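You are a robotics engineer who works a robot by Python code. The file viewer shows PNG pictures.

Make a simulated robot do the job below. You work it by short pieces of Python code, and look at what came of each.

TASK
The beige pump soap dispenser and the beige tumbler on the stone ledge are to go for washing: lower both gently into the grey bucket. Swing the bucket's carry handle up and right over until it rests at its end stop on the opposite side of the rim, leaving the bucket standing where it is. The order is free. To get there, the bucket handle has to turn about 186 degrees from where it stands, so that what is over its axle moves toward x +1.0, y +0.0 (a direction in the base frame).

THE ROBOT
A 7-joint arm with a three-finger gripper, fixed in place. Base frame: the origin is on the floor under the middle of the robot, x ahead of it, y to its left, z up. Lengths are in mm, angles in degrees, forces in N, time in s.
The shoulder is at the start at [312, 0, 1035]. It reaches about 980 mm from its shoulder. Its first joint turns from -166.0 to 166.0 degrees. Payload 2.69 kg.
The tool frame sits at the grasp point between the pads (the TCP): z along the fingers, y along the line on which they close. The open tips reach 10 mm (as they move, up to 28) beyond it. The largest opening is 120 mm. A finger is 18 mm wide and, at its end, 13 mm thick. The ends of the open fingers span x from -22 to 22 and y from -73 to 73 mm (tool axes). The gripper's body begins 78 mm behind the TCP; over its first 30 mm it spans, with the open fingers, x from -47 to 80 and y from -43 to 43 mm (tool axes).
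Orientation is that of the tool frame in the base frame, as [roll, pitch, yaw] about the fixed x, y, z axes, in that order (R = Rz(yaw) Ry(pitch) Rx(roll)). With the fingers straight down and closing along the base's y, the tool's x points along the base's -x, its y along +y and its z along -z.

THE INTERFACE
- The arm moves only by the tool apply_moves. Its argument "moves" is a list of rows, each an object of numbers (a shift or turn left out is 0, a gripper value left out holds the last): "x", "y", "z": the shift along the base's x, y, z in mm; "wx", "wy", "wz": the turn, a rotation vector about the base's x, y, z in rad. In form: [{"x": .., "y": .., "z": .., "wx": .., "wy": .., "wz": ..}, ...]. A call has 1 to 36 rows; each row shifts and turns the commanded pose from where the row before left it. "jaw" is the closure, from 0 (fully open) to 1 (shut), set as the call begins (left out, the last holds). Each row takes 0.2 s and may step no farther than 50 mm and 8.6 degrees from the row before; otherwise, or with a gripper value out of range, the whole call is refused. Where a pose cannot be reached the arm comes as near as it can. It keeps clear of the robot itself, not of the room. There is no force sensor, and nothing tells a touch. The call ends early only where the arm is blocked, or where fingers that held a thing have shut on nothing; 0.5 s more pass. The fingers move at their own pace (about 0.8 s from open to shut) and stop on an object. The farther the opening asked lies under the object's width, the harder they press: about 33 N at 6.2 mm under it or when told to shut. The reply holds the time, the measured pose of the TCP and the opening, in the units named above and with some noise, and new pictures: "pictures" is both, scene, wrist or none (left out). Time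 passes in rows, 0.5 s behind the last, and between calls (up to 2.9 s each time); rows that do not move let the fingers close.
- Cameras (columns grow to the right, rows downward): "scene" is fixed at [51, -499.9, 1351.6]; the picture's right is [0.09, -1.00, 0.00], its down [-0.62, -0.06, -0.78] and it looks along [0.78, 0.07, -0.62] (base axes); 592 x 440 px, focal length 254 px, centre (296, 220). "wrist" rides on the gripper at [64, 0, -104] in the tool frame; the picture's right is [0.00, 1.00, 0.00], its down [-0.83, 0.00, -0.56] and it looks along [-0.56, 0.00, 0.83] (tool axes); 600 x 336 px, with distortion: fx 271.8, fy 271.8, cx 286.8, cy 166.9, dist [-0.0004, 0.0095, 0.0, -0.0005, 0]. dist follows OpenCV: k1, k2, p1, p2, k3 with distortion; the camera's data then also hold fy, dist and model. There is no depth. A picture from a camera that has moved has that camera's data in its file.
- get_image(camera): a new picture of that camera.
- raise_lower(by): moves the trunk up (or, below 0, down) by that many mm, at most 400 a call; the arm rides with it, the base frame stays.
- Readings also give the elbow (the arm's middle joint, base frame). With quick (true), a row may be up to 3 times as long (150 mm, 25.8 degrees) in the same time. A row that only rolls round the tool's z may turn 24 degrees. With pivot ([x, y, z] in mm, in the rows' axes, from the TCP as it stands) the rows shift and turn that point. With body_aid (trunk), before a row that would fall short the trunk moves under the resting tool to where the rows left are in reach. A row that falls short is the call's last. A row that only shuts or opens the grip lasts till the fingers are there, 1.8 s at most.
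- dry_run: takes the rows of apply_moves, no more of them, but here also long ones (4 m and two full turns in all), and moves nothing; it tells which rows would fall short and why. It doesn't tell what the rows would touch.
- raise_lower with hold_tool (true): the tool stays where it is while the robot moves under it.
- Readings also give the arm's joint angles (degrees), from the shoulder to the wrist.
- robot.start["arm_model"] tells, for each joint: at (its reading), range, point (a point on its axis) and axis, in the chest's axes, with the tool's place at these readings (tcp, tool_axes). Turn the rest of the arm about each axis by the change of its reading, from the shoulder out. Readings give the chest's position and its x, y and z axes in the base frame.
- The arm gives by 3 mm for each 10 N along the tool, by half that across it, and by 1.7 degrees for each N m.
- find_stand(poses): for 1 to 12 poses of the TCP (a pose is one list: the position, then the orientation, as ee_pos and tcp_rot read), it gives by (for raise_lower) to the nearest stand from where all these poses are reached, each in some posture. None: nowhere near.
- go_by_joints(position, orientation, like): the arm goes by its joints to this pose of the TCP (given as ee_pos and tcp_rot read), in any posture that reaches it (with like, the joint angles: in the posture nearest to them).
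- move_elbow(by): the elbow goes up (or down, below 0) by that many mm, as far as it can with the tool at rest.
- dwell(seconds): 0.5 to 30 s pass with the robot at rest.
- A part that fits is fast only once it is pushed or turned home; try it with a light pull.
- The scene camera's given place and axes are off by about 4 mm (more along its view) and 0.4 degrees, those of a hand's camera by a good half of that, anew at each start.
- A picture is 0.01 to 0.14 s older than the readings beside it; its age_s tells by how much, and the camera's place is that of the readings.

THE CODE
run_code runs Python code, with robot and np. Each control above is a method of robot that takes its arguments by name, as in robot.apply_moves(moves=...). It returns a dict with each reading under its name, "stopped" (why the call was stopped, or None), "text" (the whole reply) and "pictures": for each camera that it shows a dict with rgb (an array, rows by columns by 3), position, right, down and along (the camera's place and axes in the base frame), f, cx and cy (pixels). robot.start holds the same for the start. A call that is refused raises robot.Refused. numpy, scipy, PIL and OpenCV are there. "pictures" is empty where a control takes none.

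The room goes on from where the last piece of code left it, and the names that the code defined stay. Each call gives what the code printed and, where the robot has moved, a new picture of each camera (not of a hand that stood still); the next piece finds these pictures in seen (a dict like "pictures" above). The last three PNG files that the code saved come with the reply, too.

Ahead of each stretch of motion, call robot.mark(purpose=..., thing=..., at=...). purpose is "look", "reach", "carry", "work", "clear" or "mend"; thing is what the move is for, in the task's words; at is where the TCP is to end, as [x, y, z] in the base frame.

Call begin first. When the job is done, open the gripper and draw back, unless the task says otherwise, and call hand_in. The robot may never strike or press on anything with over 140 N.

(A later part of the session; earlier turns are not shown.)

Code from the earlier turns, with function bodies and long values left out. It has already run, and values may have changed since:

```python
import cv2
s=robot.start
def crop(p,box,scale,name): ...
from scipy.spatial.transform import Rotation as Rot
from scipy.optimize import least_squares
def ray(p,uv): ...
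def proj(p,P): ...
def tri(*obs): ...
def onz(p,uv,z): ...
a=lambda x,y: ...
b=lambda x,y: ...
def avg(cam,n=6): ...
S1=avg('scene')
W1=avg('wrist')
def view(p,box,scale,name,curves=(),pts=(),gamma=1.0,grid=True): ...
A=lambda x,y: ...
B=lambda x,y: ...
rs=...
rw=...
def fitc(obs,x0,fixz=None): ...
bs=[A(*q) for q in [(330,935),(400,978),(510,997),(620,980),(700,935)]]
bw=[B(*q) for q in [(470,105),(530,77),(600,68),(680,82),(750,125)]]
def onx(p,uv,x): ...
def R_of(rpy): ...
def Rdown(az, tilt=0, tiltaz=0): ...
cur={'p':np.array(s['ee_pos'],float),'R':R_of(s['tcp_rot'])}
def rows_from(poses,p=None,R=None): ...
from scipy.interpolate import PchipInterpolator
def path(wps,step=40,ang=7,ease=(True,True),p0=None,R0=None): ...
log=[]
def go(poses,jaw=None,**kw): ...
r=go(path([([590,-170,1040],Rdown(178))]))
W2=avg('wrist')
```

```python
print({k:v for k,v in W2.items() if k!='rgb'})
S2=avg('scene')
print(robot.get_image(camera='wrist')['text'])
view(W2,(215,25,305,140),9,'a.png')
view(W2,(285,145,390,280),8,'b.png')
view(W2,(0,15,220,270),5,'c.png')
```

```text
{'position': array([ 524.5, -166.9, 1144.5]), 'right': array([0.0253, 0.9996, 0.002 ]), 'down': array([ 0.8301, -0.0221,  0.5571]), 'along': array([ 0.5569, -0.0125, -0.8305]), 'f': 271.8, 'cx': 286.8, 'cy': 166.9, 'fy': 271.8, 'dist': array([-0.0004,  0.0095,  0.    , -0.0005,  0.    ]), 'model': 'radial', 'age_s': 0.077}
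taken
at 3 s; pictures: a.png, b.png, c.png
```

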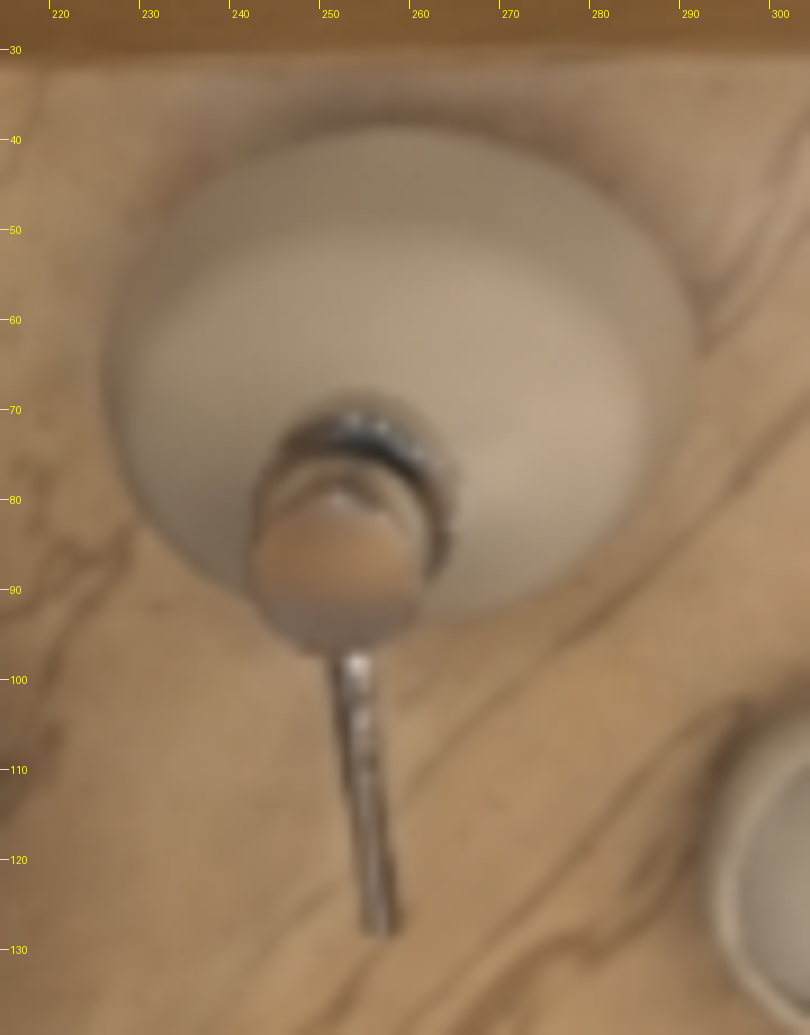

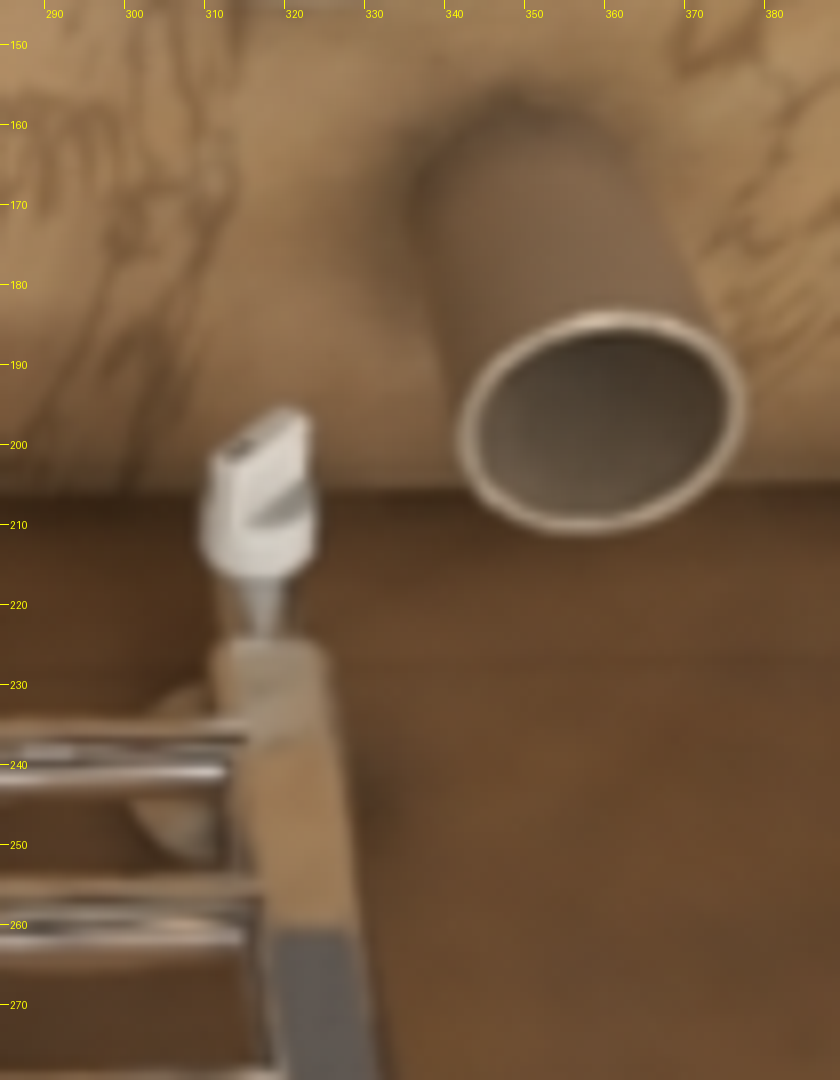

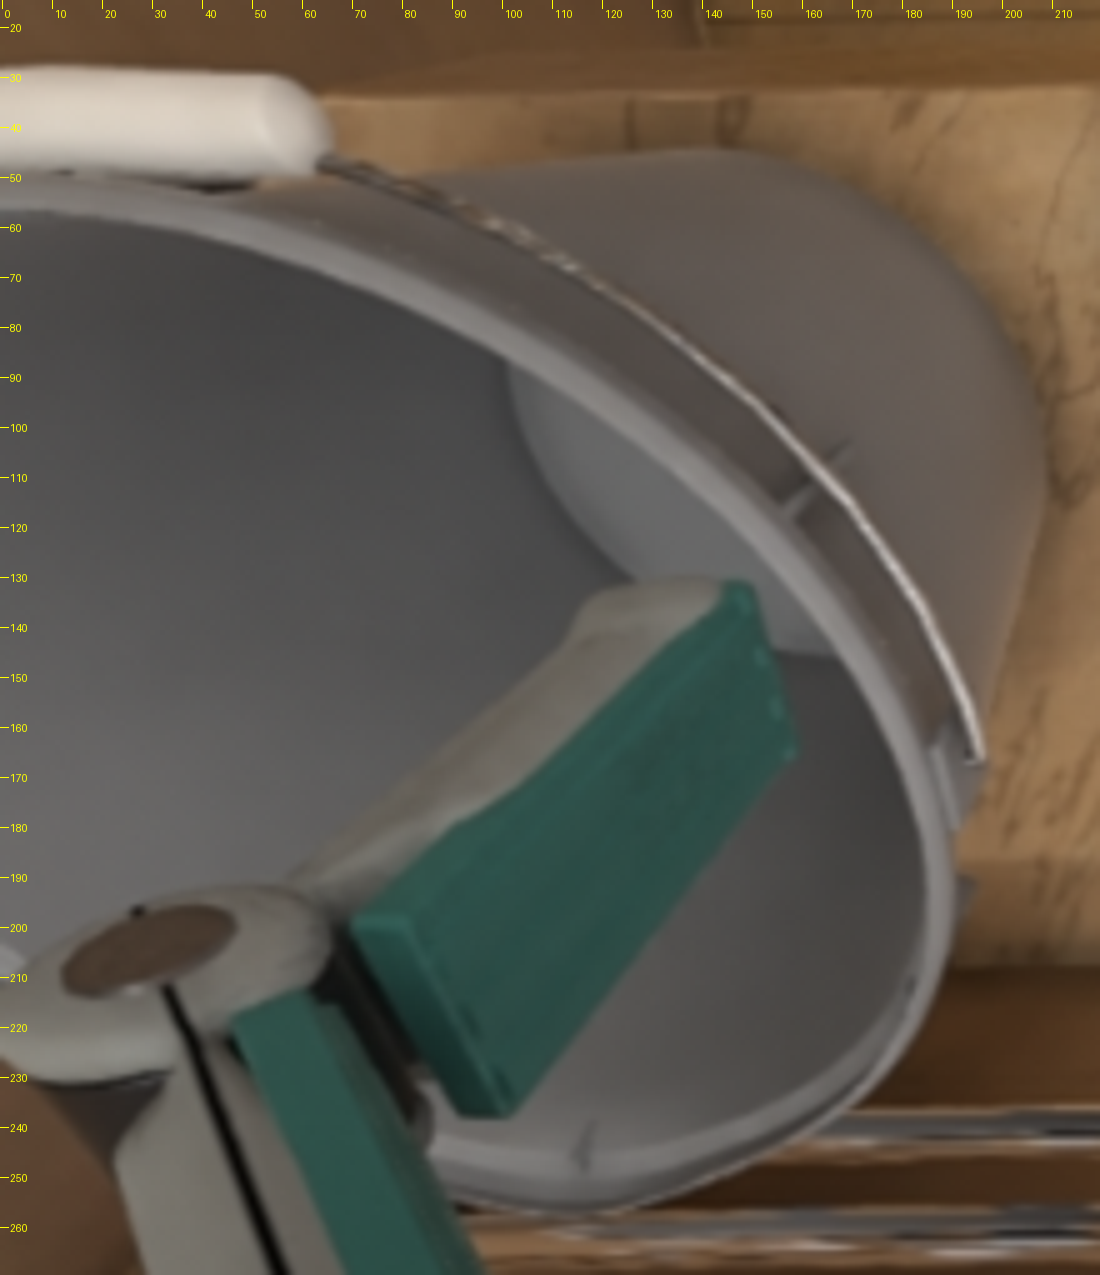

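```python
def M(box,sc): return lambda x,y:(box[0]+x/sc-.5,box[1]+y/sc-.5)
w1=M((295,105),8);w2a=M((215,25),9);w2b=M((285,145),8);w2c=M((0,15),5);s1c=M((185,195),11)
pts={'tumbler top':[(S1,s1c(184,171)),(W1,w1(765,963)),(W2,w2b(602,423))],
'nozzle':[(S1,s1c(499,405)),(W1,w1(302,631)),(W2,w2a(381,935))],
'pump':[(S1,s1c(440,522)),(W1,w1(312,468)),(W2,w2a(336,580))],
'valve tip':[(S1,s1c(374,185)),(W1,w1(548,948)),(W2,w2b(295,408))],
'post':[(S1,(217.5,197)),(W1,(365.5,244.5)),(W2,w2b(325,642))],
'gripL':[(S1,A(325,635)),(W1,B(625,260)),(W2,w2c(318,135))],
'spout':[(S1,A(545,130)),(W1,B(546,928)),(W2,w2c(582,1157))],
'vein':[(W1,w1(768,297)),(W2,(355,79.5))],
}
for n,o in pts.items(): print(n,tri(*o),tri(*o[-2:]))
def ortho(p,z,xr=(600,990),yr=(-290,120),res=1.5):
    X,Y=np.meshgrid(np.arange(*xr,res),np.arange(*yr,res),indexing='ij')
    uv=proj(p,np.c_[X.ravel(),Y.ravel(),np.full(X.size,z)]).astype(np.float32)
    return cv2.remap(p['rgb'],uv[:,0].reshape(X.shape),uv[:,1].reshape(X.shape),cv2.INTER_CUBIC)
def hp(i):
    g=i.astype(np.float32).mean(2);return cv2.GaussianBlur(g,(0,0),1.2)-cv2.GaussianBlur(g,(0,0),6)
def shift(p,q,z,xr,yr,m=20):
    t=hp(ortho(p,z,xr,yr,1));i=hp(ortho(q,z,(xr[0]-m,xr[1]+m),(yr[0]-m,yr[1]+m),1))
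    c=cv2.matchTemplate(i,t,cv2.TM_CCOEFF_NORMED);c2=cv2.resize(c,None,fx=5,fy=5,interpolation=cv2.INTER_CUBIC);k=np.unravel_index(c2.argmax(),c2.shape)
    return (np.array(k)+.5)/5-.5-m,round(float(c2.max()),2)
for z in(610,620,630):
    print(z,[shift(W2,W1,z,*b_) for b_ in[((820,930),(-240,-130)),((610,690),(-60,20)),((740,830),(-260,-190))]])
    print('  S',[shift(W2,S2,z,*b_) for b_ in[((820,930),(-240,-130)),((610,690),(-60,90)),((780,880),(10,100))]])
t1=[w1(*q) for q in[(657,975),(690,915),(785,886),(873,945),(835,1012),(750,1040)]]
t2=[w2b(*q) for q in[(457,435),(500,350),(615,310),(710,340),(747,405),(695,497),(580,536),(490,505)]]
print(fitc([(W1,t1),(W2,t2)],[897,-20,35,710]))
```

```text
tumbler top (array([890.4, -24.3, 716.4]), [5.4, 4.3, 1.4]) (array([888.4, -27.8, 721.2]), [1.6, 1.6])
nozzle (array([ 701.2, -214.2,  774.3]), [4.9, 3.4, 1.5]) (array([ 701.8, -215.8,  776.9]), [1.0, 1.0])
pump (array([ 640.9, -216.2,  780.3]), [5.6, 5.8, 0.4]) (array([ 642.3, -218.2,  782.2]), [3.0, 3.0])
valve tip (array([ 875.8, -105.2,  725. ]), [4.3, 3.5, 0.9]) (array([ 879. , -106.2,  723.8]), [1.3, 1.3])
post (array([ 901.9, -104.1,  778.6]), [5.3, 5.4, 1.3]) (array([ 925.8, -100.2,  758.8]), [1.3, 1.3])
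gripL (array([ 565.5, -384.2,  853. ]), [4.1, 2.4, 1.9]) (array([ 566.2, -384.3,  856.1]), [0.3, 0.3])
spout (array([ 840. , -428.9,  872.7]), [3.8, 3.7, 1.2]) (array([ 847.7, -433.5,  868.4]), [0.8, 0.8])
vein (array([677.9, -41.4, 624.7]), [1.2, 1.2]) (array([677.9, -41.4, 624.7]), [1.2, 1.2])
610 [(array([4. , 0.4]), 0.9), (array([4.4, 0.2]), 0.89), (array([ 6.4, -1.6]), 0.52)]
  S [(array([-3.8,  7.6]), 0.39), (array([-2.8,  3.6]), 0.86), (array([-5.6,  4.6]), 0.89)]
620 [(array([ 2.2, -2.2]), 0.93), (array([ 2.4, -2.2]), 0.86), (array([ 3.6, -3.6]), 0.6)]
  S [(array([-8.4,  2.6]), 0.35), (array([-8.6, -0.2]), 0.88), (array([-10.6,   1.4]), 0.88)]
630 [(array([ 0.4, -4.4]), 0.94), (array([ 0.4, -4.6]), 0.68), (array([ 1.4, -5.8]), 0.66)]
  S [(array([-13.4,  -1.6]), 0.31), (array([-14.6,  -3.6]), 0.88), (array([-14.8,  -2.4]), 0.88)]
(array([885.8, -29.4,  37. , 724.9]), array([ 1. ,  1.6, -1.1, -1.7,  1.2,  2.3, -1.9,  0.6,  0.8, -0. ,  0.3,
       -0.4, -0.7, -2.1]))
at 3 s; pictures: none, as the robot has not moved
```

```python
c6=np.array([588.7,-168,1276.5]);ax=np.array([.517,.856,0])
print([(w,proj(S2,c6-w*ax).round(1)) for w in(0,30,40,50,60)])
Rt=Rdown(135,10,315)
G=np.array([887.,-28,703]);zt=Rt.apply([0,0,1])
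r=go(path([([800,-45,890],Rdown(146,8,315)),(G+[-8,5,75],Rt)]),jaw=0.18)
W3=avg('wrist');S3=avg('scene');view(W3,(0,0,600,336),2,'a.png');view(S3,(130,80,280,250),6,'b.png',gamma=.8)
```

```text
[(0, array([[149.3,  69. ]])), (30, array([[157.9,  70.5]])), (40, array([[160.9,  71. ]])), (50, array([[164. ,  71.5]])), (60, array([[167.1,  72. ]]))]
time_s: 5.9
ee_pos: [878.3, -26.0, 777.5]
tcp_rot: [-180.0, 10.0, 134.9]
finger_gap: 98.1
joint angles: [-1.7, 46.0, -1.8, 100.0, -12.7, 27.5, 56.5]
elbow: [621.9, 6.2, 1277.6]
joints allow a turn about the tool's z of: [170.0, -270.0]
trunk travel left (down, up): [-331.0, 255.0]
chest position: [313.1, 0.1, 1031.7]
chest axes: [[1.0, 0.0, -0.0012], [0.0, 1.0, -0.0002], [0.0012, 0.0002, 1.0]]
stopped None aim [879. -23. 778.] [180.  10. 135.]
at 6 s; pictures: scene, wrist, a.png, b.png
```

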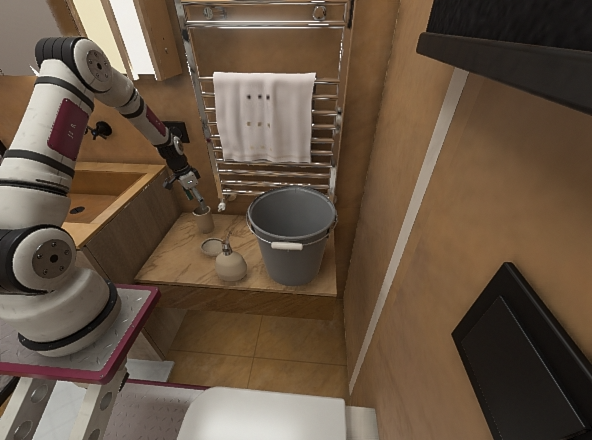

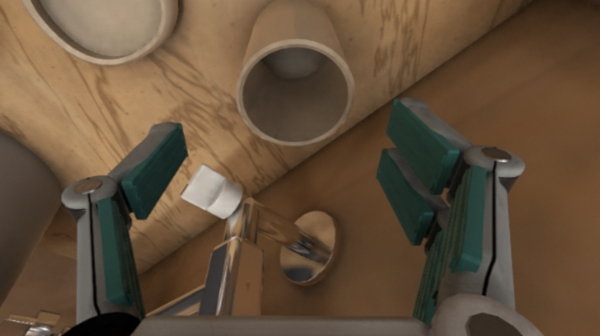

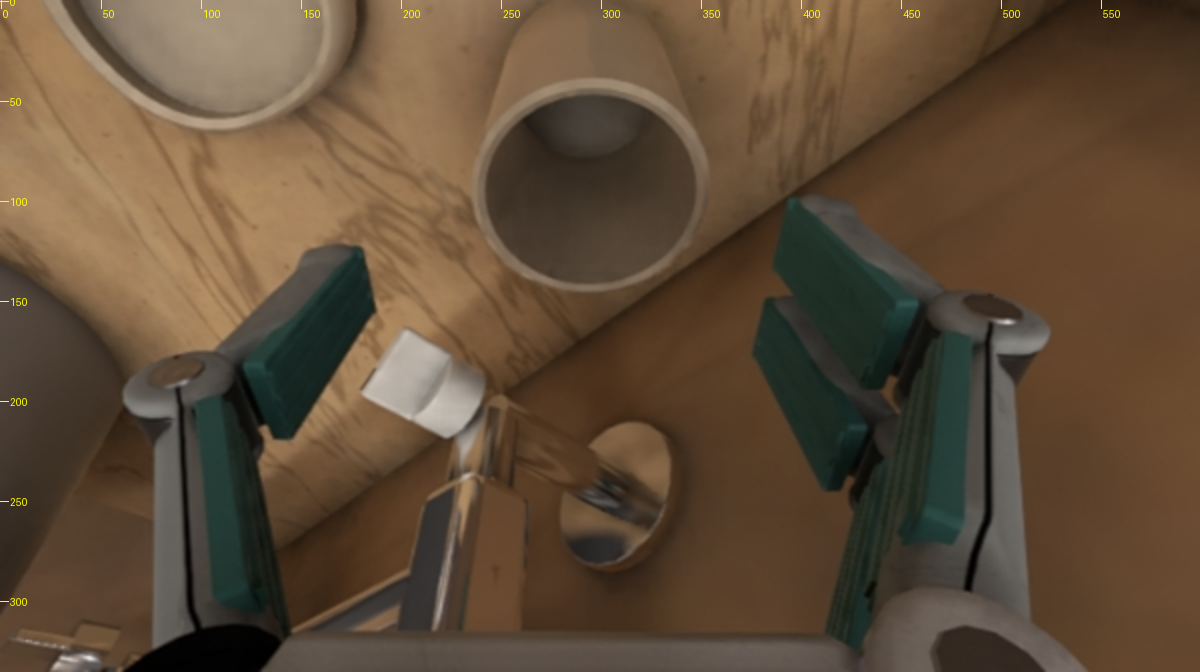

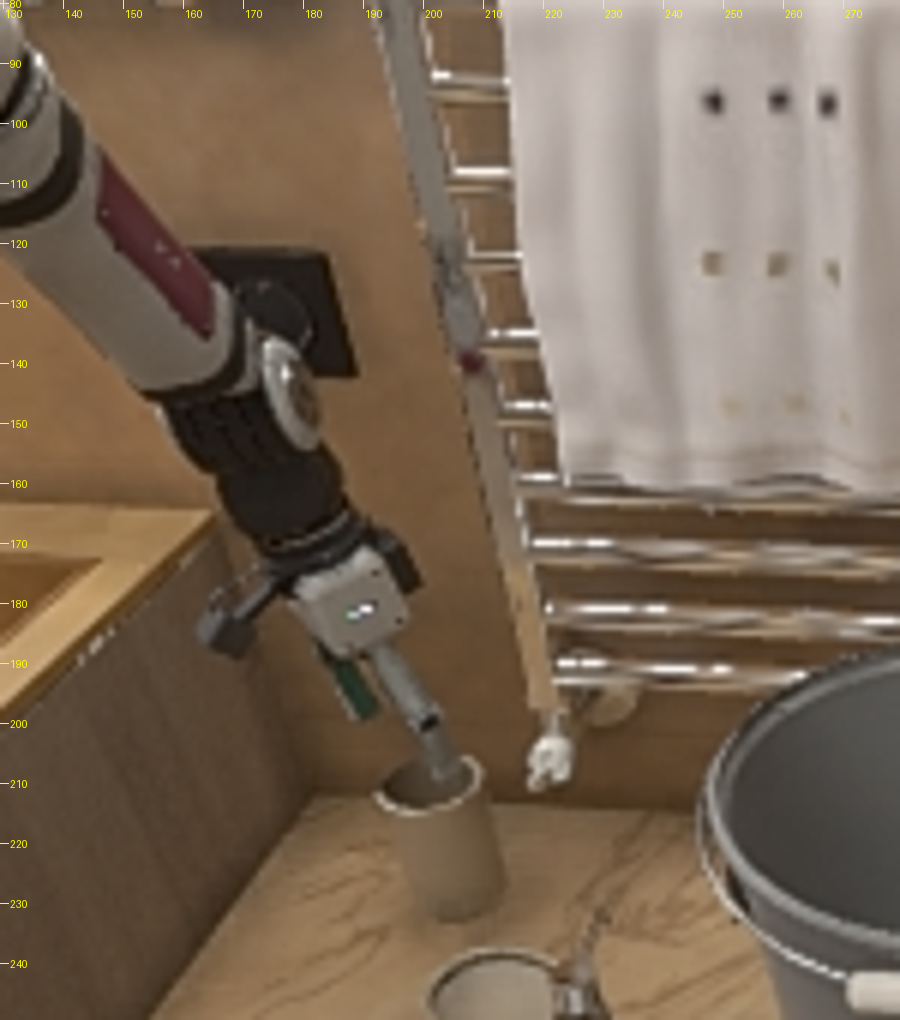

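```python
h=M((0,0),2)
print({k:v for k,v in W3.items() if k!='rgb'}); print(r['pictures']['wrist']['position'])
t3=[h(*q) for q in[(473,190),(505,115),(590,77),(675,110),(710,185),(675,262),(590,293),(510,265)]]
print(fitc([(W1,t1),(W2,t2),(W3,t3)],[897,-20,35,710]))
print(fitc([(W2,t2),(W3,t3)],[897,-20,35,710]))
for z in(610,615,620,625):
    print(z,[shift(W3,W2,z,*b_) for b_ in[((815,880),(-130,-70)),((900,960),(20,70))]],[shift(W3,W1,z,*b_) for b_ in[((815,880),(-130,-70))]])
print('valve',tri((W2,w2b(295,408)),(W3,h(407,330))),tri((W2,w2b(215,458)),(W3,h(362,392))))
print('post',tri((W2,w2b(325,642)),(W3,h(480,476))))
view(W3,(220,0,380,160),6,'a.png',gamma=.8)
```

```text
{'position': array([820.2,  31.2, 869.5]), 'right': array([0.7049, 0.7093, 0.    ]), 'down': array([ 0.5124, -0.5092,  0.6916]), 'along': array([ 0.4905, -0.4875, -0.7223]), 'f': 271.8, 'cx': 286.8, 'cy': 166.9, 'fy': 271.8, 'dist': array([-0.0004,  0.0095,  0.    , -0.0005,  0.    ]), 'model': 'radial', 'age_s': 0.079}
Traceback (most recent call last):
  File "code11", line 3, in <module>
    print({k:v for k,v in W3.items() if k!='rgb'}); print(r['pictures']['wrist']['position'])
                                                          ~~~~~~~~~~~~~^^^^^^^^^
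KeyError: 'wrist'
at 6 s; pictures: none, as the robot has not moved
```

```python
t3=[h(*q) for q in[(473,190),(505,115),(590,77),(675,110),(710,185),(675,262),(590,293),(510,265)]]
print(fitc([(W1,t1),(W2,t2),(W3,t3)],[897,-20,35,710]))
print(fitc([(W2,t2),(W3,t3)],[897,-20,35,710]))
for z in(610,615,620,625):
    print(z,[shift(W3,W2,z,*b_) for b_ in[((815,880),(-130,-70)),((900,960),(20,70))]],[shift(W3,W1,z,*b_) for b_ in[((815,880),(-130,-70))]])
print('valve',tri((W2,w2b(295,408)),(W3,h(407,330))),tri((W2,w2b(215,458)),(W3,h(362,392))))
print('post',tri((W2,w2b(325,642)),(W3,h(480,476))))
view(W3,(220,0,380,160),6,'a.png',gamma=.8)
g=robot.get_image(camera='wrist');print({k:v for k,v in g.items() if k!='pictures'})
```

```text
(array([887.3, -27. ,  36.9, 721.6]), array([ 2.3,  1.4, -2.5, -2.2,  2.4,  4.5, -0.2,  1. , -0. , -1.4, -0.8,
       -0. ,  1.1,  0.1,  0.3,  1.8,  2.6,  0.6, -1.3, -3.2, -4.1, -2.4]))
(array([886.6, -26.6,  36.5, 720.8]), array([ 0.5,  0.7, -0.9, -2.1, -0.8,  1.1,  2.8,  1.5,  0.3,  1.2,  1.9,
        0.3, -0.9, -1.8, -2.5, -1.4]))
610 [(array([10.6,  2.4]), 0.52), (array([ 20.4, -20.4]), 0.22)] [(array([10.6,  2.4]), 0.35)]
615 [(array([ 7.6, -0.6]), 0.56), (array([ 20.4, -20.4]), 0.28)] [(array([ 7.2, -2.2]), 0.39)]
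620 [(array([ 4.6, -4.4]), 0.6), (array([ 20.4, -20.4]), 0.32)] [(array([ 3.8, -6.6]), 0.43)]
625 [(array([ 1.8, -7.6]), 0.61), (array([ 20.4, -19.4]), 0.35)] [(array([  0.4, -10.8]), 0.45)]
valve (array([ 873.3, -106. ,  727.7]), [0.8, 0.8]) (array([ 873.1, -127.1,  745. ]), [1.4, 1.4])
post (array([ 910.1, -102.1,  772.2]), [0.1, 0.1])
{'stopped': None, 'text': 'taken', 'taken': ''}
at 6 s; pictures: a.png
```

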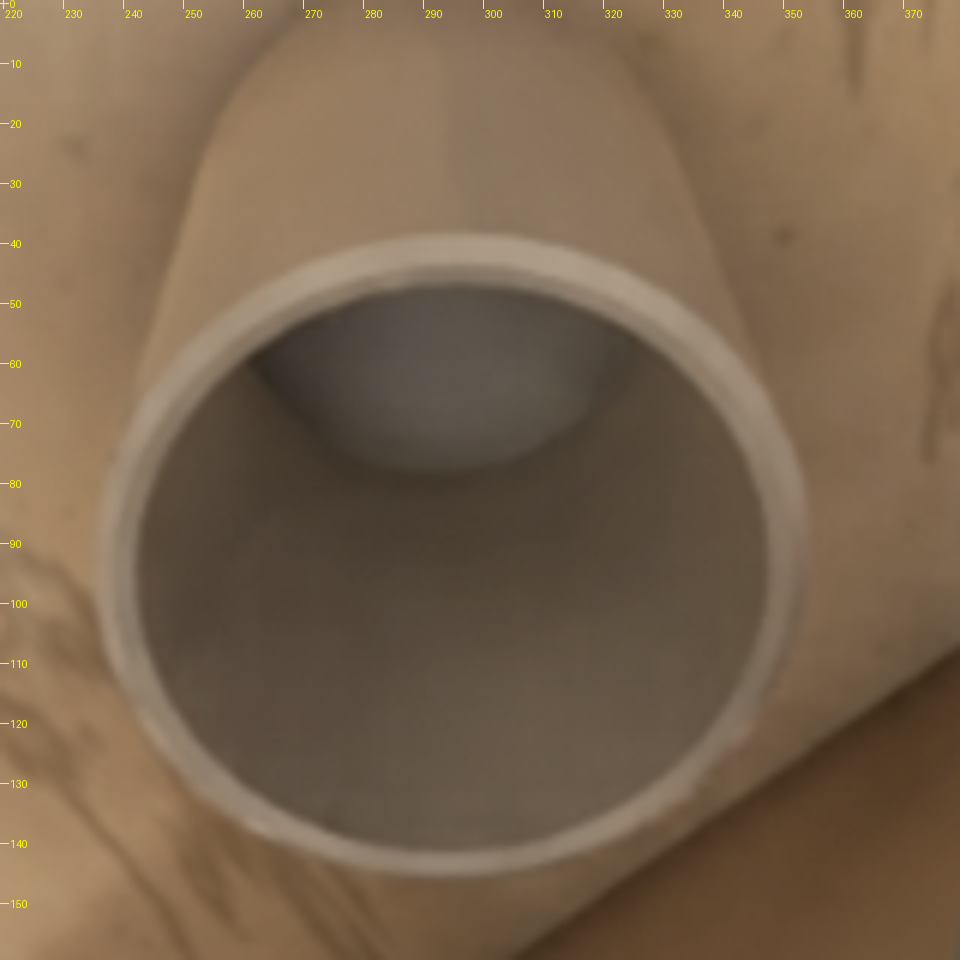

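```python
def corr(p,x):
    q=dict(p);C=np.c_[p['right'],p['down'],p['along']]
    q['position']=p['position']+C@x[:3];C2=C@Rot.from_rotvec(np.radians(x[3:6])).as_matrix()
    q['right'],q['down'],q['along']=C2.T;return q
views={'S':S2,'W1':W1,'W2':W2,'W3':W3}
tracks=[]
def patch(xr,yr,names,z=620,ref='W2'):
    c=np.array([np.mean(xr),np.mean(yr),z]);t={ref:proj(views[ref],c)[0]}
    for n in names:
        d,sc=shift(views[ref],views[n],z,xr,yr,15);print(n,d,sc,end=' | ')
        if sc>.55: t[n]=proj(views[n],c+[*d,0])[0]
    print()
    if len(t)>1: tracks.append(('ledge',t))
patch((820,930),(-240,-130),['W1']);patch((610,690),(-60,20),['W1','S']);patch((780,880),(10,100),['S']);patch((610,700),(50,120),['S'])
patch((815,880),(-130,-70),['W1','W3']);patch((630,760),(-290,-275),['W1'])
nm={id(S1):'S',id(W1):'W1',id(W2):'W2'}
for n,o in pts.items():
    if n in('tumbler top','pump','spout'):continue
    t={nm[id(p)]:uv for p,uv in o}
    if n=='valve tip':t['W3']=h(407,330)
    if n=='post':t['W3']=h(480,476)
    tracks.append((n,t))
tracks.append(('ledge',{'S':(336.2,293),'W1':(176.7,108.5)}))
tracks.append(('ledge',{'S':(135,277.5),'W2':h(927,54)}))
w3=M((220,0),6)
t3=[w3(*q) for q in[(97,560),(180,345),(450,231),(715,335),(810,560),(700,790),(450,879),(200,790)]]
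ts=[s1c(*q) for q in[(83,183),(125,130),(205,112),(284,155),(245,208),(150,232)]]
rw2=[w2c(*q) for q in[(100,205),(300,255),(500,345),(700,480),(830,620),(915,780),(940,900)]]
circs={'tum':([887,-27,37,720],{'S':ts,'W1':t1,'W2':t2,'W3':t3}),'rim':([710,-429,138,877],{'S':rs,'W1':rw,'W2':rw2})}
tools={'W1':(s,(153.5,147.5),(412.5,150.5)),'W3':(log[1],(184.3,139.5),(384.3,140))}
def bundle():
    names=list(views)
    x0=np.r_[np.zeros(12+6*len(names)),618,np.concatenate([tri(*[(views[k],v) for k,v in t.items()])[0] for n,t in tracks]),np.concatenate([c[0] for c in circs.values()])]
    def cams(x): return {n:(corr(views[n],x[:6]) if n=='S' else corr(views[n],x[6:12]+x[12+6*i:18+6*i])) for i,n in enumerate(names)}
    k0=12+6*len(names)
    def res(x):
        V=cams(x);r=[x[:6]/[4,4,8,.4,.4,.4],x[6:12]/[2.3,2.3,4,.25,.25,.25],x[12:k0]/np.tile([.7,.7,.7,.1,.1,.1],len(names))]
        k=k0+1
        for n,t in tracks:
            P=x[k:k+3];k+=3
            for c,uv in t.items(): r.append((proj(V[c],P)[0]-uv)/.6)
            if n=='ledge': r.append([(P[2]-x[k0])/.3])
        for n,(c0,o) in circs.items():
            c=x[k:k+4];k+=4
            for cn,uvs in o.items():
                for uv in uvs:
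                    oo,d=ray(V[cn],uv);L=(c[3]-oo[2])/d[2];P=oo+d*L;r.append([(np.hypot(P[0]-c[0],P[1]-c[1])-c[2])/L*270/.8])
        for n,(rd,l,rr) in tools.items():
            R=R_of(rd['tcp_rot']);ys=[]
            for uv in(l,rr):
                oo,d=ray(V[n],uv);oo=R.inv().apply(oo-rd['ee_pos']);d=R.inv().apply(d);ys.append((oo+d*(-oo[0])/d[0])[1])
            r.append([np.mean(ys)/.6])
        return np.concatenate(r)
    so=least_squares(res,x0,loss='soft_l1',max_nfev=30);x=so.x
    print('cost',so.cost,len(so.fun),'S',x[:6].round(2),'W',x[6:12].round(2),'ledge',x[k0].round(1))
    k=k0+1
    for n,t in tracks: print(n,x[k:k+3].round(1));k+=3
    for n in circs: print(n,x[k:k+4].round(1));k+=4
    return cams(x),x[:6],x[6:12]
V,bS,bW=bundle()
```

```text
W1 [ 2.2 -2.2] 0.93 | 
W1 [ 2.4 -2.2] 0.86 | S [-8.4 -0.2] 0.91 | 
S [-10.6   1.4] 0.88 | 
S [-9.6 -0.6] 0.91 | 
W1 [ 7.6 -1.6] 0.75 | W3 [-15.4   2.4] 0.49 | 
W1 [ 1.4 -1.8] 0.71 | 
cost 19.307429449003823 172 S [ 0.4  -4.88  2.92 -0.15  0.1   0.12] W [ 1.76 -0.86  1.99  0.06  0.02 -0.22] ledge 618.1
ledge [ 874.5 -183.5  618.1]
ledge [649.3 -19.5 618.1]
ledge [828.3  56.1 618.1]
ledge [653.8  85.5 618.1]
ledge [847.9 -98.7 618.1]
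ledge [ 695.1 -281.4  618.1]
nozzle [ 700.8 -213.5  775. ]
valve tip [ 874.2 -104.8  725.8]
post [ 911.1 -100.5  770.8]
gripL [ 566.6 -382.9  853.5]
vein [677.6 -38.6 619. ]
ledge [ 590.8 -590.8  618.1]
ledge [592.4 136.2 618.1]
tum [886.2 -25.4  36.4 718.8]
rim [ 709.9 -428.2  136.6  878.1]
at 6 s; pictures: none, as the robot has not moved
```

```python
r3=log[1]
r=go(path([([886.3,-24,703],Rt)],step=28))
W4=corr(avg('wrist',3),bW)
def circ(c,rad,z,n=60): 
    t=np.linspace(0,2*np.pi,n,endpoint=False);return np.c_[c[0]+rad*np.cos(t),c[1]+rad*np.sin(t),np.full(n,z)]
view(W4,(0,0,600,336),2,'a.png',curves=[circ((886.2,-25.4),36.4,719)])
```

```text
time_s: 7.2
ee_pos: [883.8, -25.4, 703.3]
tcp_rot: [179.9, 10.2, 135.0]
finger_gap: 98.1
joint angles: [-2.7, 55.2, -3.2, 96.7, -12.4, 21.5, 57.4]
elbow: [656.4, 11.9, 1226.0]
joints allow a turn about the tool's z of: [170.0, -270.0]
trunk travel left (down, up): [-331.0, 255.0]
chest position: [313.2, 0.1, 1031.6]
chest axes: [[1.0, 0.0, -0.0013], [0.0, 1.0, -0.0002], [0.0013, 0.0002, 1.0]]
stopped None aim [886.3 -24.  703. ] [180.  10. 135.]
at 7 s; pictures: scene, wrist, a.png
```

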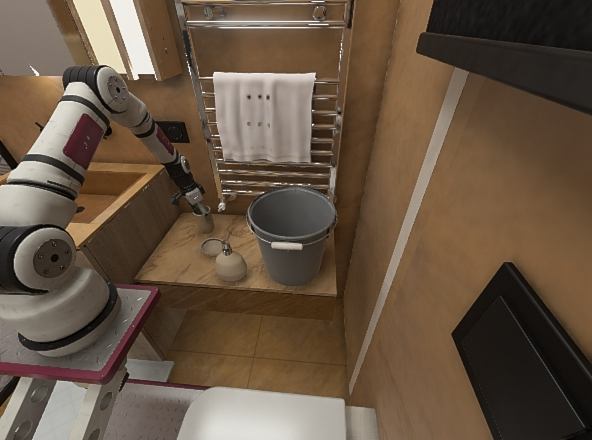

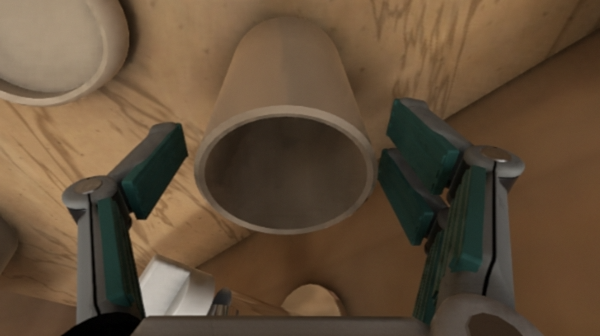

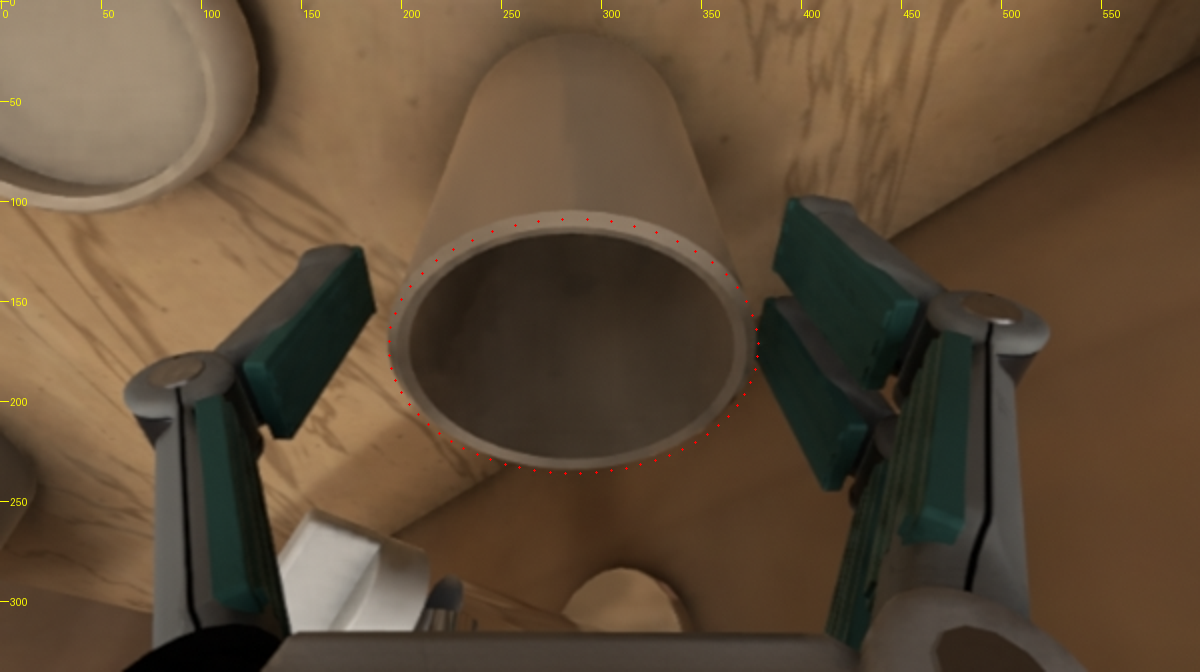

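```python
r=go([(cur['p'],cur['R'])],jaw=0.46);rgraspT=r
W5=corr(avg('wrist',3),bW)
view(W5,(150,0,450,260),4,'a.png',curves=[circ((886.2,-25.4),36.4,719),circ((886.2,-25.4),36.4,625)])
```

```text
time_s: 8.3
ee_pos: [884.2, -25.1, 703.4]
tcp_rot: [-180.0, 10.1, 135.0]
finger_gap: 70.8
joint angles: [-2.7, 55.2, -3.2, 96.5, -12.4, 21.7, 57.4]
elbow: [656.4, 11.9, 1226.0]
joints allow a turn about the tool's z of: [170.0, -270.0]
trunk travel left (down, up): [-331.0, 255.0]
chest position: [313.2, 0.1, 1031.6]
chest axes: [[1.0, 0.0, -0.0013], [0.0, 1.0, -0.0002], [0.0013, 0.0002, 1.0]]
stopped None aim [886.3 -24.  703. ] [180.  10. 135.]
at 8 s; pictures: scene, wrist, a.png
```

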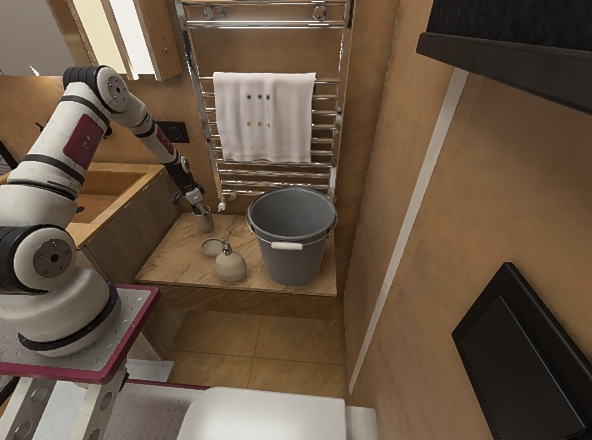

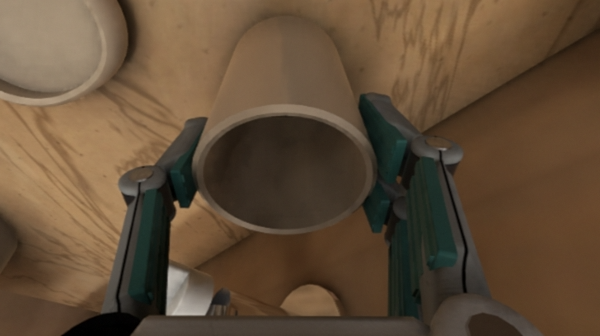

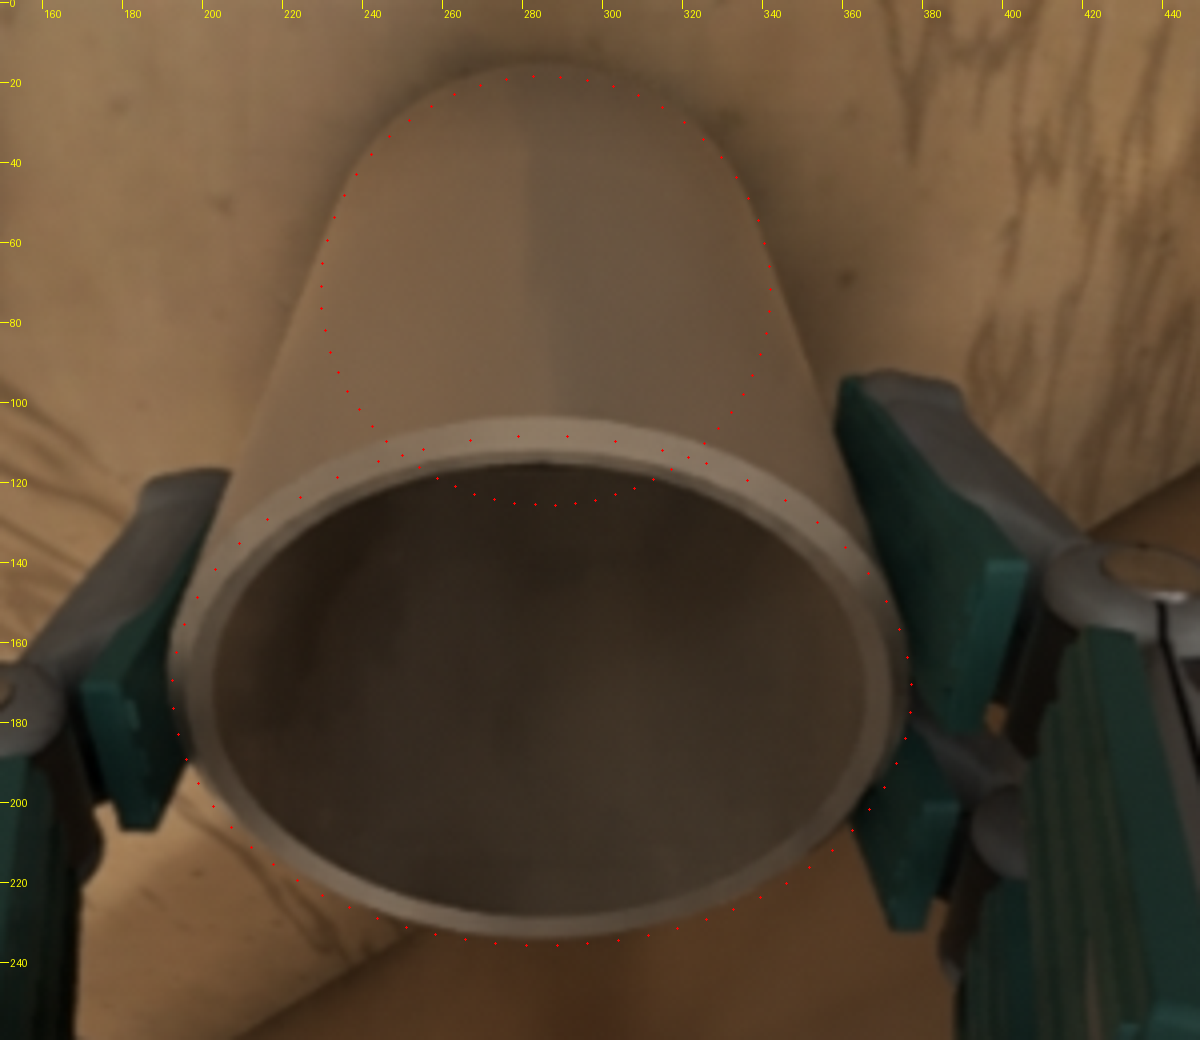

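```python
f1=[B(*q) for q in [(403,345),(450,400),(520,442),(610,463),(690,455),(745,432)]]
f2=[w2c(*q) for q in [(508,375),(515,430),(545,495),(590,547),(625,575),(790,651),(830,654)]]
print(fitc([(V['W1'],f1),(V['W2'],f2)],[710,-428,100,622]))
for z in(618,625,632,640):print(z,fitc([(V['W1'],f1)],[710,-428,100],z)[0],fitc([(V['W2'],f2)],[710,-428,100],z)[0],fitc([(V['W1'],f1),(V['W2'],f2)],[710,-428,100],z))
b2=[w2c(*q) for q in[(720,148),(810,168),(900,222),(980,305),(1030,400),(1047,480)]]
print('base',fitc([(V['S'],bs),(V['W1'],bw),(V['W2'],b2)],[710,-428,100,622]))
C=(710,-428.3)
view(V['W1'],(145,105,315,280),6,'a.png',curves=[circ(C,98,624),circ(C,136.6,878)],gamma=.8)
view(V['W2'],(0,15,220,270),4,'b.png',curves=[circ(C,98,624),circ(C,136.6,878)],gamma=.8)
```

```text
(array([ 707.5, -427.2,   98.2,  632.4]), array([ 1.4,  0.4, -0.6, -0.4,  0.3,  1.2, -2.4,  0.3,  1.7,  0.7, -0.8,
       -0.8, -1.1]))
618 [ 711.5 -428.5  104.6] [ 715.8 -439.    96.3] (array([ 709.8, -429.4,  105.6]), array([-1.3, -0.5, -0.1,  0.7,  1. ,  0.9, -2.8,  0.8,  2.9,  2. ,  0.4,
       -1.4, -2.5]))
625 [ 707.4 -427.3  103.5] [ 713.2 -435.4   95. ] (array([ 708.7, -428.4,  102. ]), array([-0. , -0.1, -0.4,  0.2,  0.7,  1. , -2.6,  0.6,  2.3,  1.4, -0.1,
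       -1.1, -1.9]))
632 [ 703.3 -426.1  102.4] [ 710.7 -431.7   93.7] (array([ 707.6, -427.3,   98.4]), array([ 1.3,  0.4, -0.6, -0.4,  0.4,  1.2, -2.4,  0.3,  1.8,  0.7, -0.7,
       -0.8, -1.1]))
640 [ 698.6 -424.7  101.1] [ 707.8 -427.5   92.3] (array([ 706.1, -426. ,   94.5]), array([ 2.9,  1. , -0.9, -1. , -0.1,  1.3, -2.2, -0. ,  1.1, -0. , -1.4,
       -0.4, -0.2]))
base (array([ 708.7, -427.7,  100.9,  620. ]), array([ 1.1,  0.8, -0.6,  0.1,  1. , -2.2, -0.8,  0.4,  1.6,  0.2,  1.1,
        0.6, -1.4, -2.4, -1.3,  1.8]))
at 8 s; pictures: a.png, b.png
```

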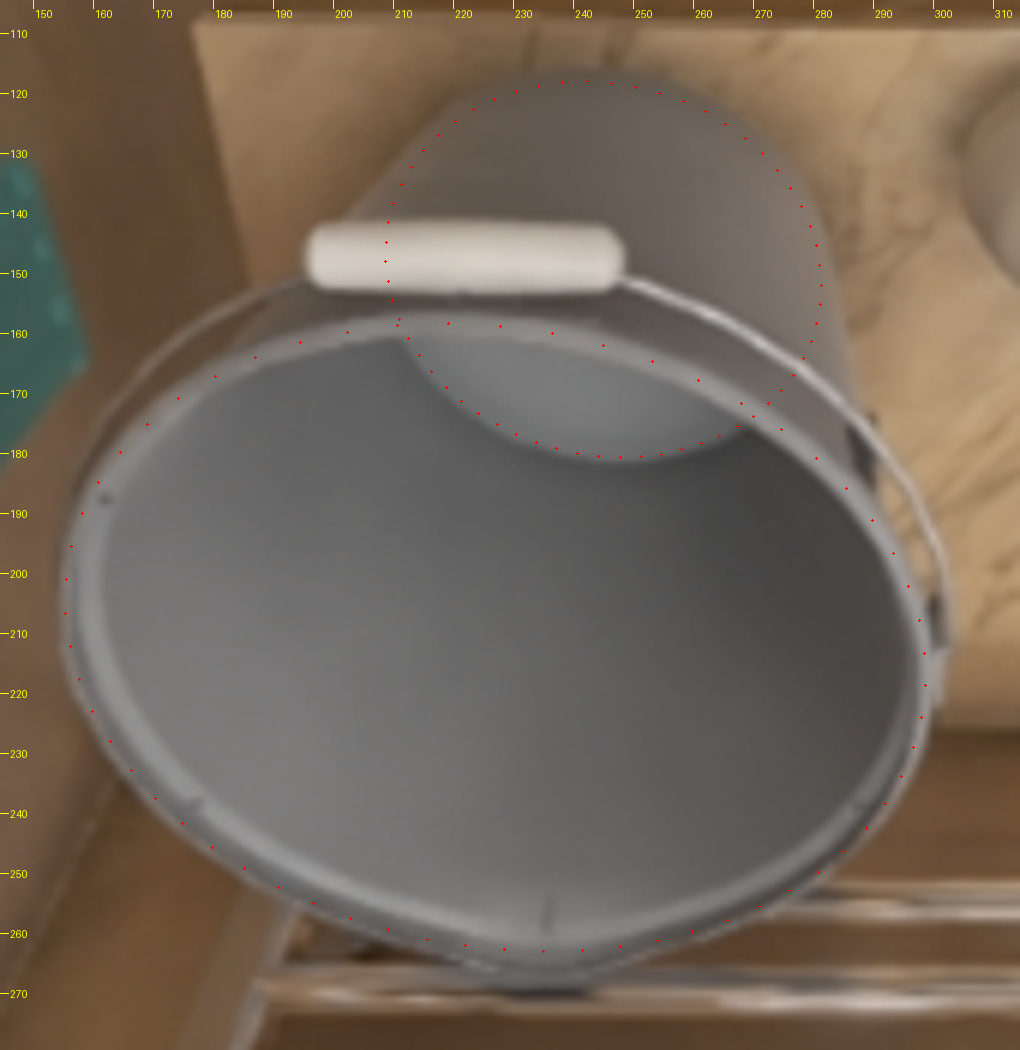

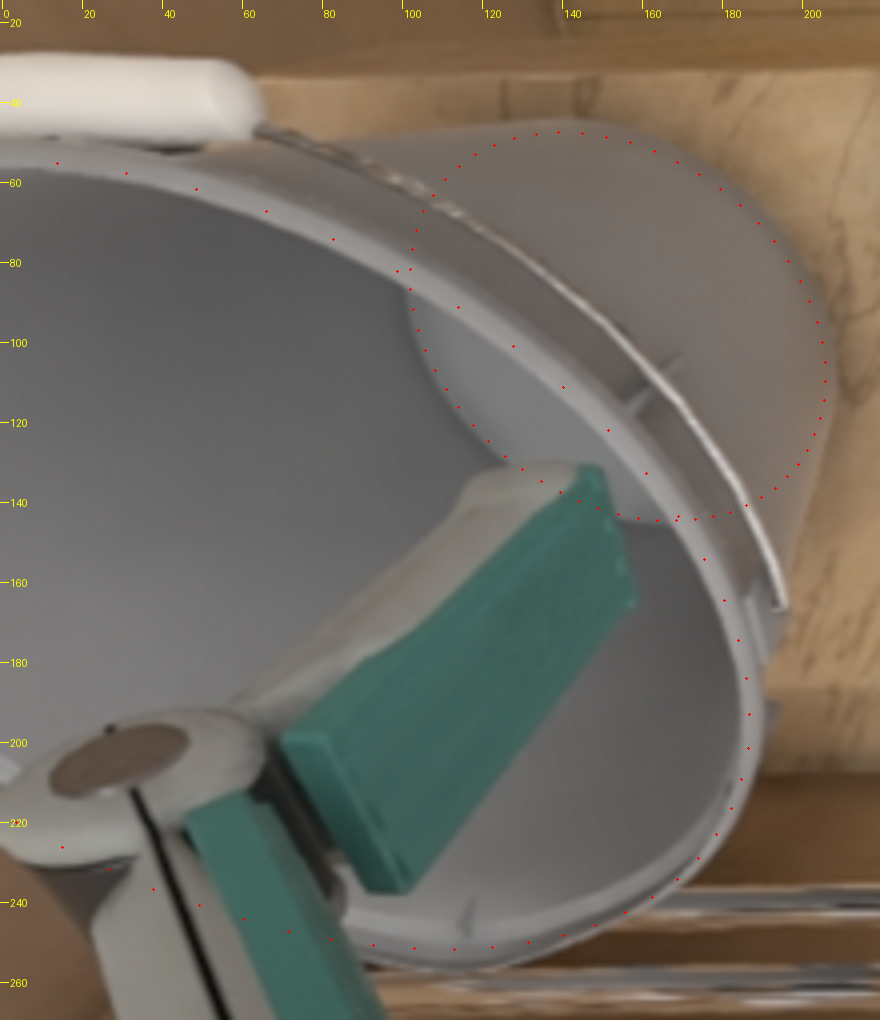

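```python
robot.mark(purpose='carry',thing='beige tumbler',at=[757,-456,708])
Rt2=Rdown(150,10,330)
ps=path([([882,-24,760],Rt),([830,-45,880],Rt),([745,-220,1012],Rdown(142,10,322)),([722,-415,1005],Rt2)],step=42)
print(len(ps));r=go(ps)
W6r=avg('wrist');W6=corr(W6r,bW);r6=r
view(W6,(0,0,600,336),2,'a.png',curves=[circ(C,99,624),circ(C,136.6,878)],gamma=.8)
```

```text
17
time_s: 12.7
ee_pos: [722.4, -415.1, 1003.9]
tcp_rot: [-180.0, 10.0, 149.9]
finger_gap: 70.8
joint angles: [45.2, 27.5, -1.8, 89.8, 4.6, 53.2, -19.1]
elbow: [464.0, -151.1, 1363.9]
joints allow a turn about the tool's z of: [230.0, -200.0]
trunk travel left (down, up): [-331.0, 255.0]
chest position: [314.2, -0.3, 1032.8]
chest axes: [[1.0, -0.0001, -0.0011], [0.0001, 1.0, 0.0006], [0.0011, -0.0006, 1.0]]
stopped None aim [ 722. -415. 1005.] [180.  10. 150.]
at 13 s; pictures: scene, wrist, a.png
```

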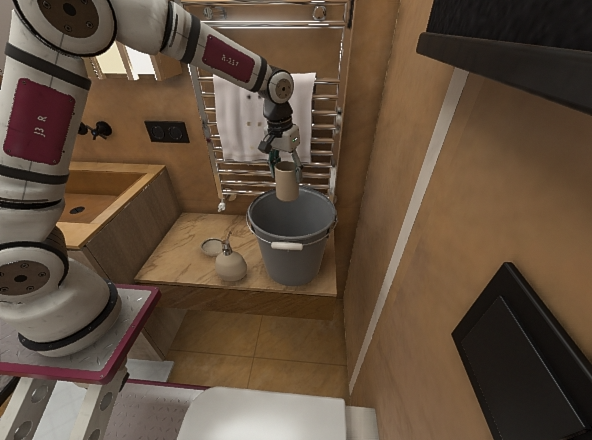

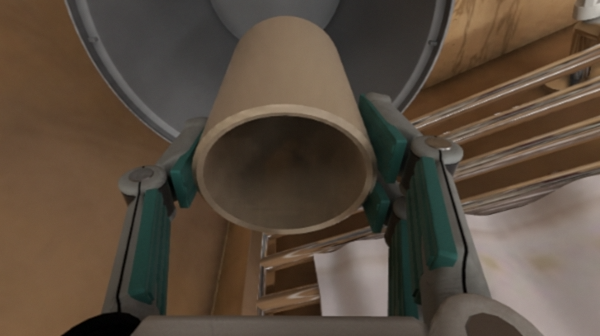

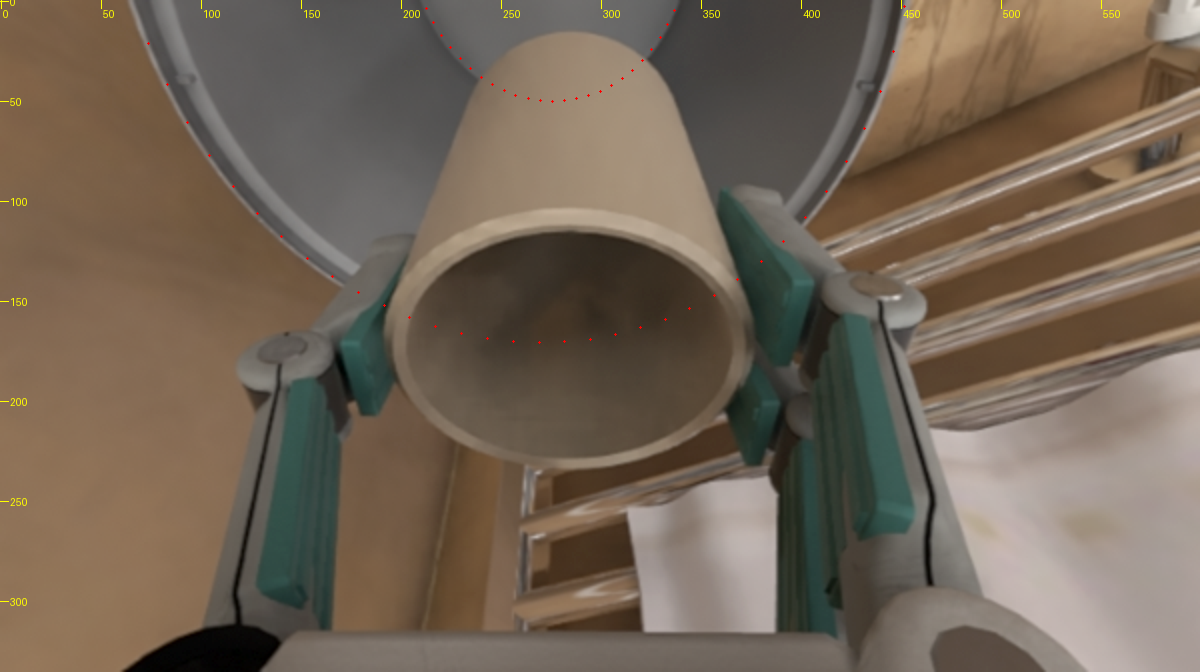

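```python
print('towel R',tri((V['W1'],(206.5,308)),(W6,h(628,507)),(V['S'],(310,162))))
print('bar4 R',tri((V['W1'],(175,305.5)),(W6,h(521,526)),(V['S'],(331,164.3))))
f6=[h(*q) for q in[(422,3),(440,37),(472,72),(652,52),(670,25),(679,3)]]
print(fitc([(V['W1'],f1),(V['W2'],f2),(W6,f6)],[710,-428,100,622]))
view(W6,(190,0,360,70),7,'a.png',curves=[circ(C,99,624)],gamma=.7)
```

```text
towel R (array([ 889.3, -477.6,  955. ]), [1.5, 1.4, 0.4])
bar4 R (array([ 903.5, -552.1,  941.5]), [1.1, 2.1, 1.2])
(array([ 707.8, -427.2,  100. ,  629.7]), array([ 1. ,  0.3, -0.6, -0.4,  0.1,  0.6, -2.4,  0.5,  2. ,  1.1, -0.5,
       -1. , -1.6, -0.4,  0. ,  0.1,  0.3,  0.6,  0.2]))
at 13 s; pictures: a.png
```

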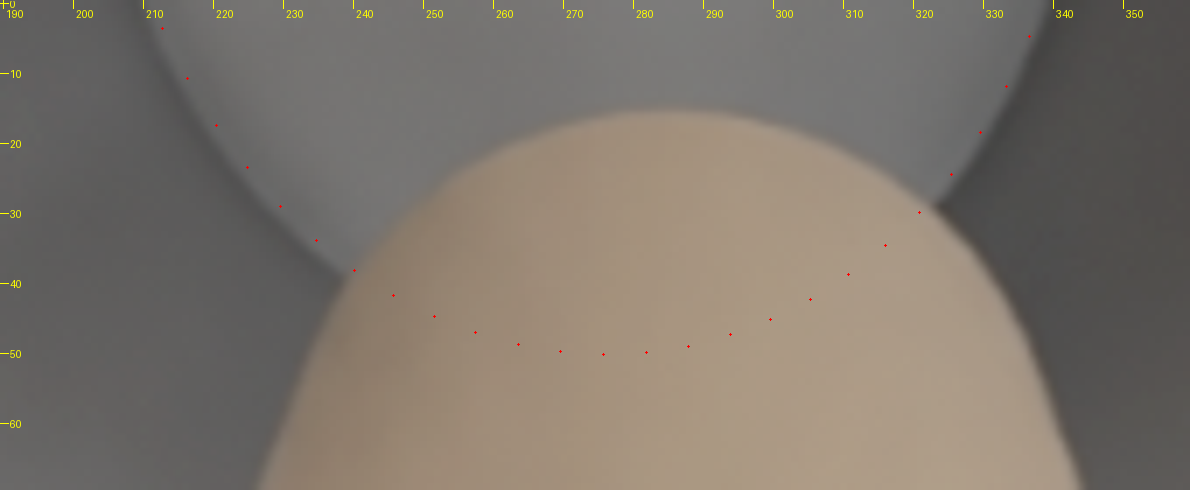

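```python
ps=path([([745,-446,900],Rt2),([756.5,-455.5,760],Rt2),([756.5,-455.5,724],Rt2)],step=34)
r=go(ps)
W7r=avg('wrist');W7=corr(W7r,bW);r7=r
view(W7,(0,0,600,336),2,'a.png',curves=[circ((708.5,-427.5),100.5,626)],gamma=.7)
```

```text
time_s: 15.4
ee_pos: [755.9, -455.7, 722.1]
tcp_rot: [-180.0, 9.9, 149.9]
finger_gap: 70.8
joint angles: [47.5, 58.0, 0.9, 84.2, 4.6, 28.2, -20.8]
elbow: [550.2, -260.9, 1210.7]
joints allow a turn about the tool's z of: [230.0, -200.0]
trunk travel left (down, up): [-331.0, 255.0]
chest position: [314.2, -0.5, 1033.0]
chest axes: [[1.0, 0.0, -0.0012], [0.0, 1.0, 0.0008], [0.0012, -0.0008, 1.0]]
stopped None aim [ 756.5 -455.5  724. ] [-180.   10.  150.]
at 15 s; pictures: scene, wrist, a.png
```

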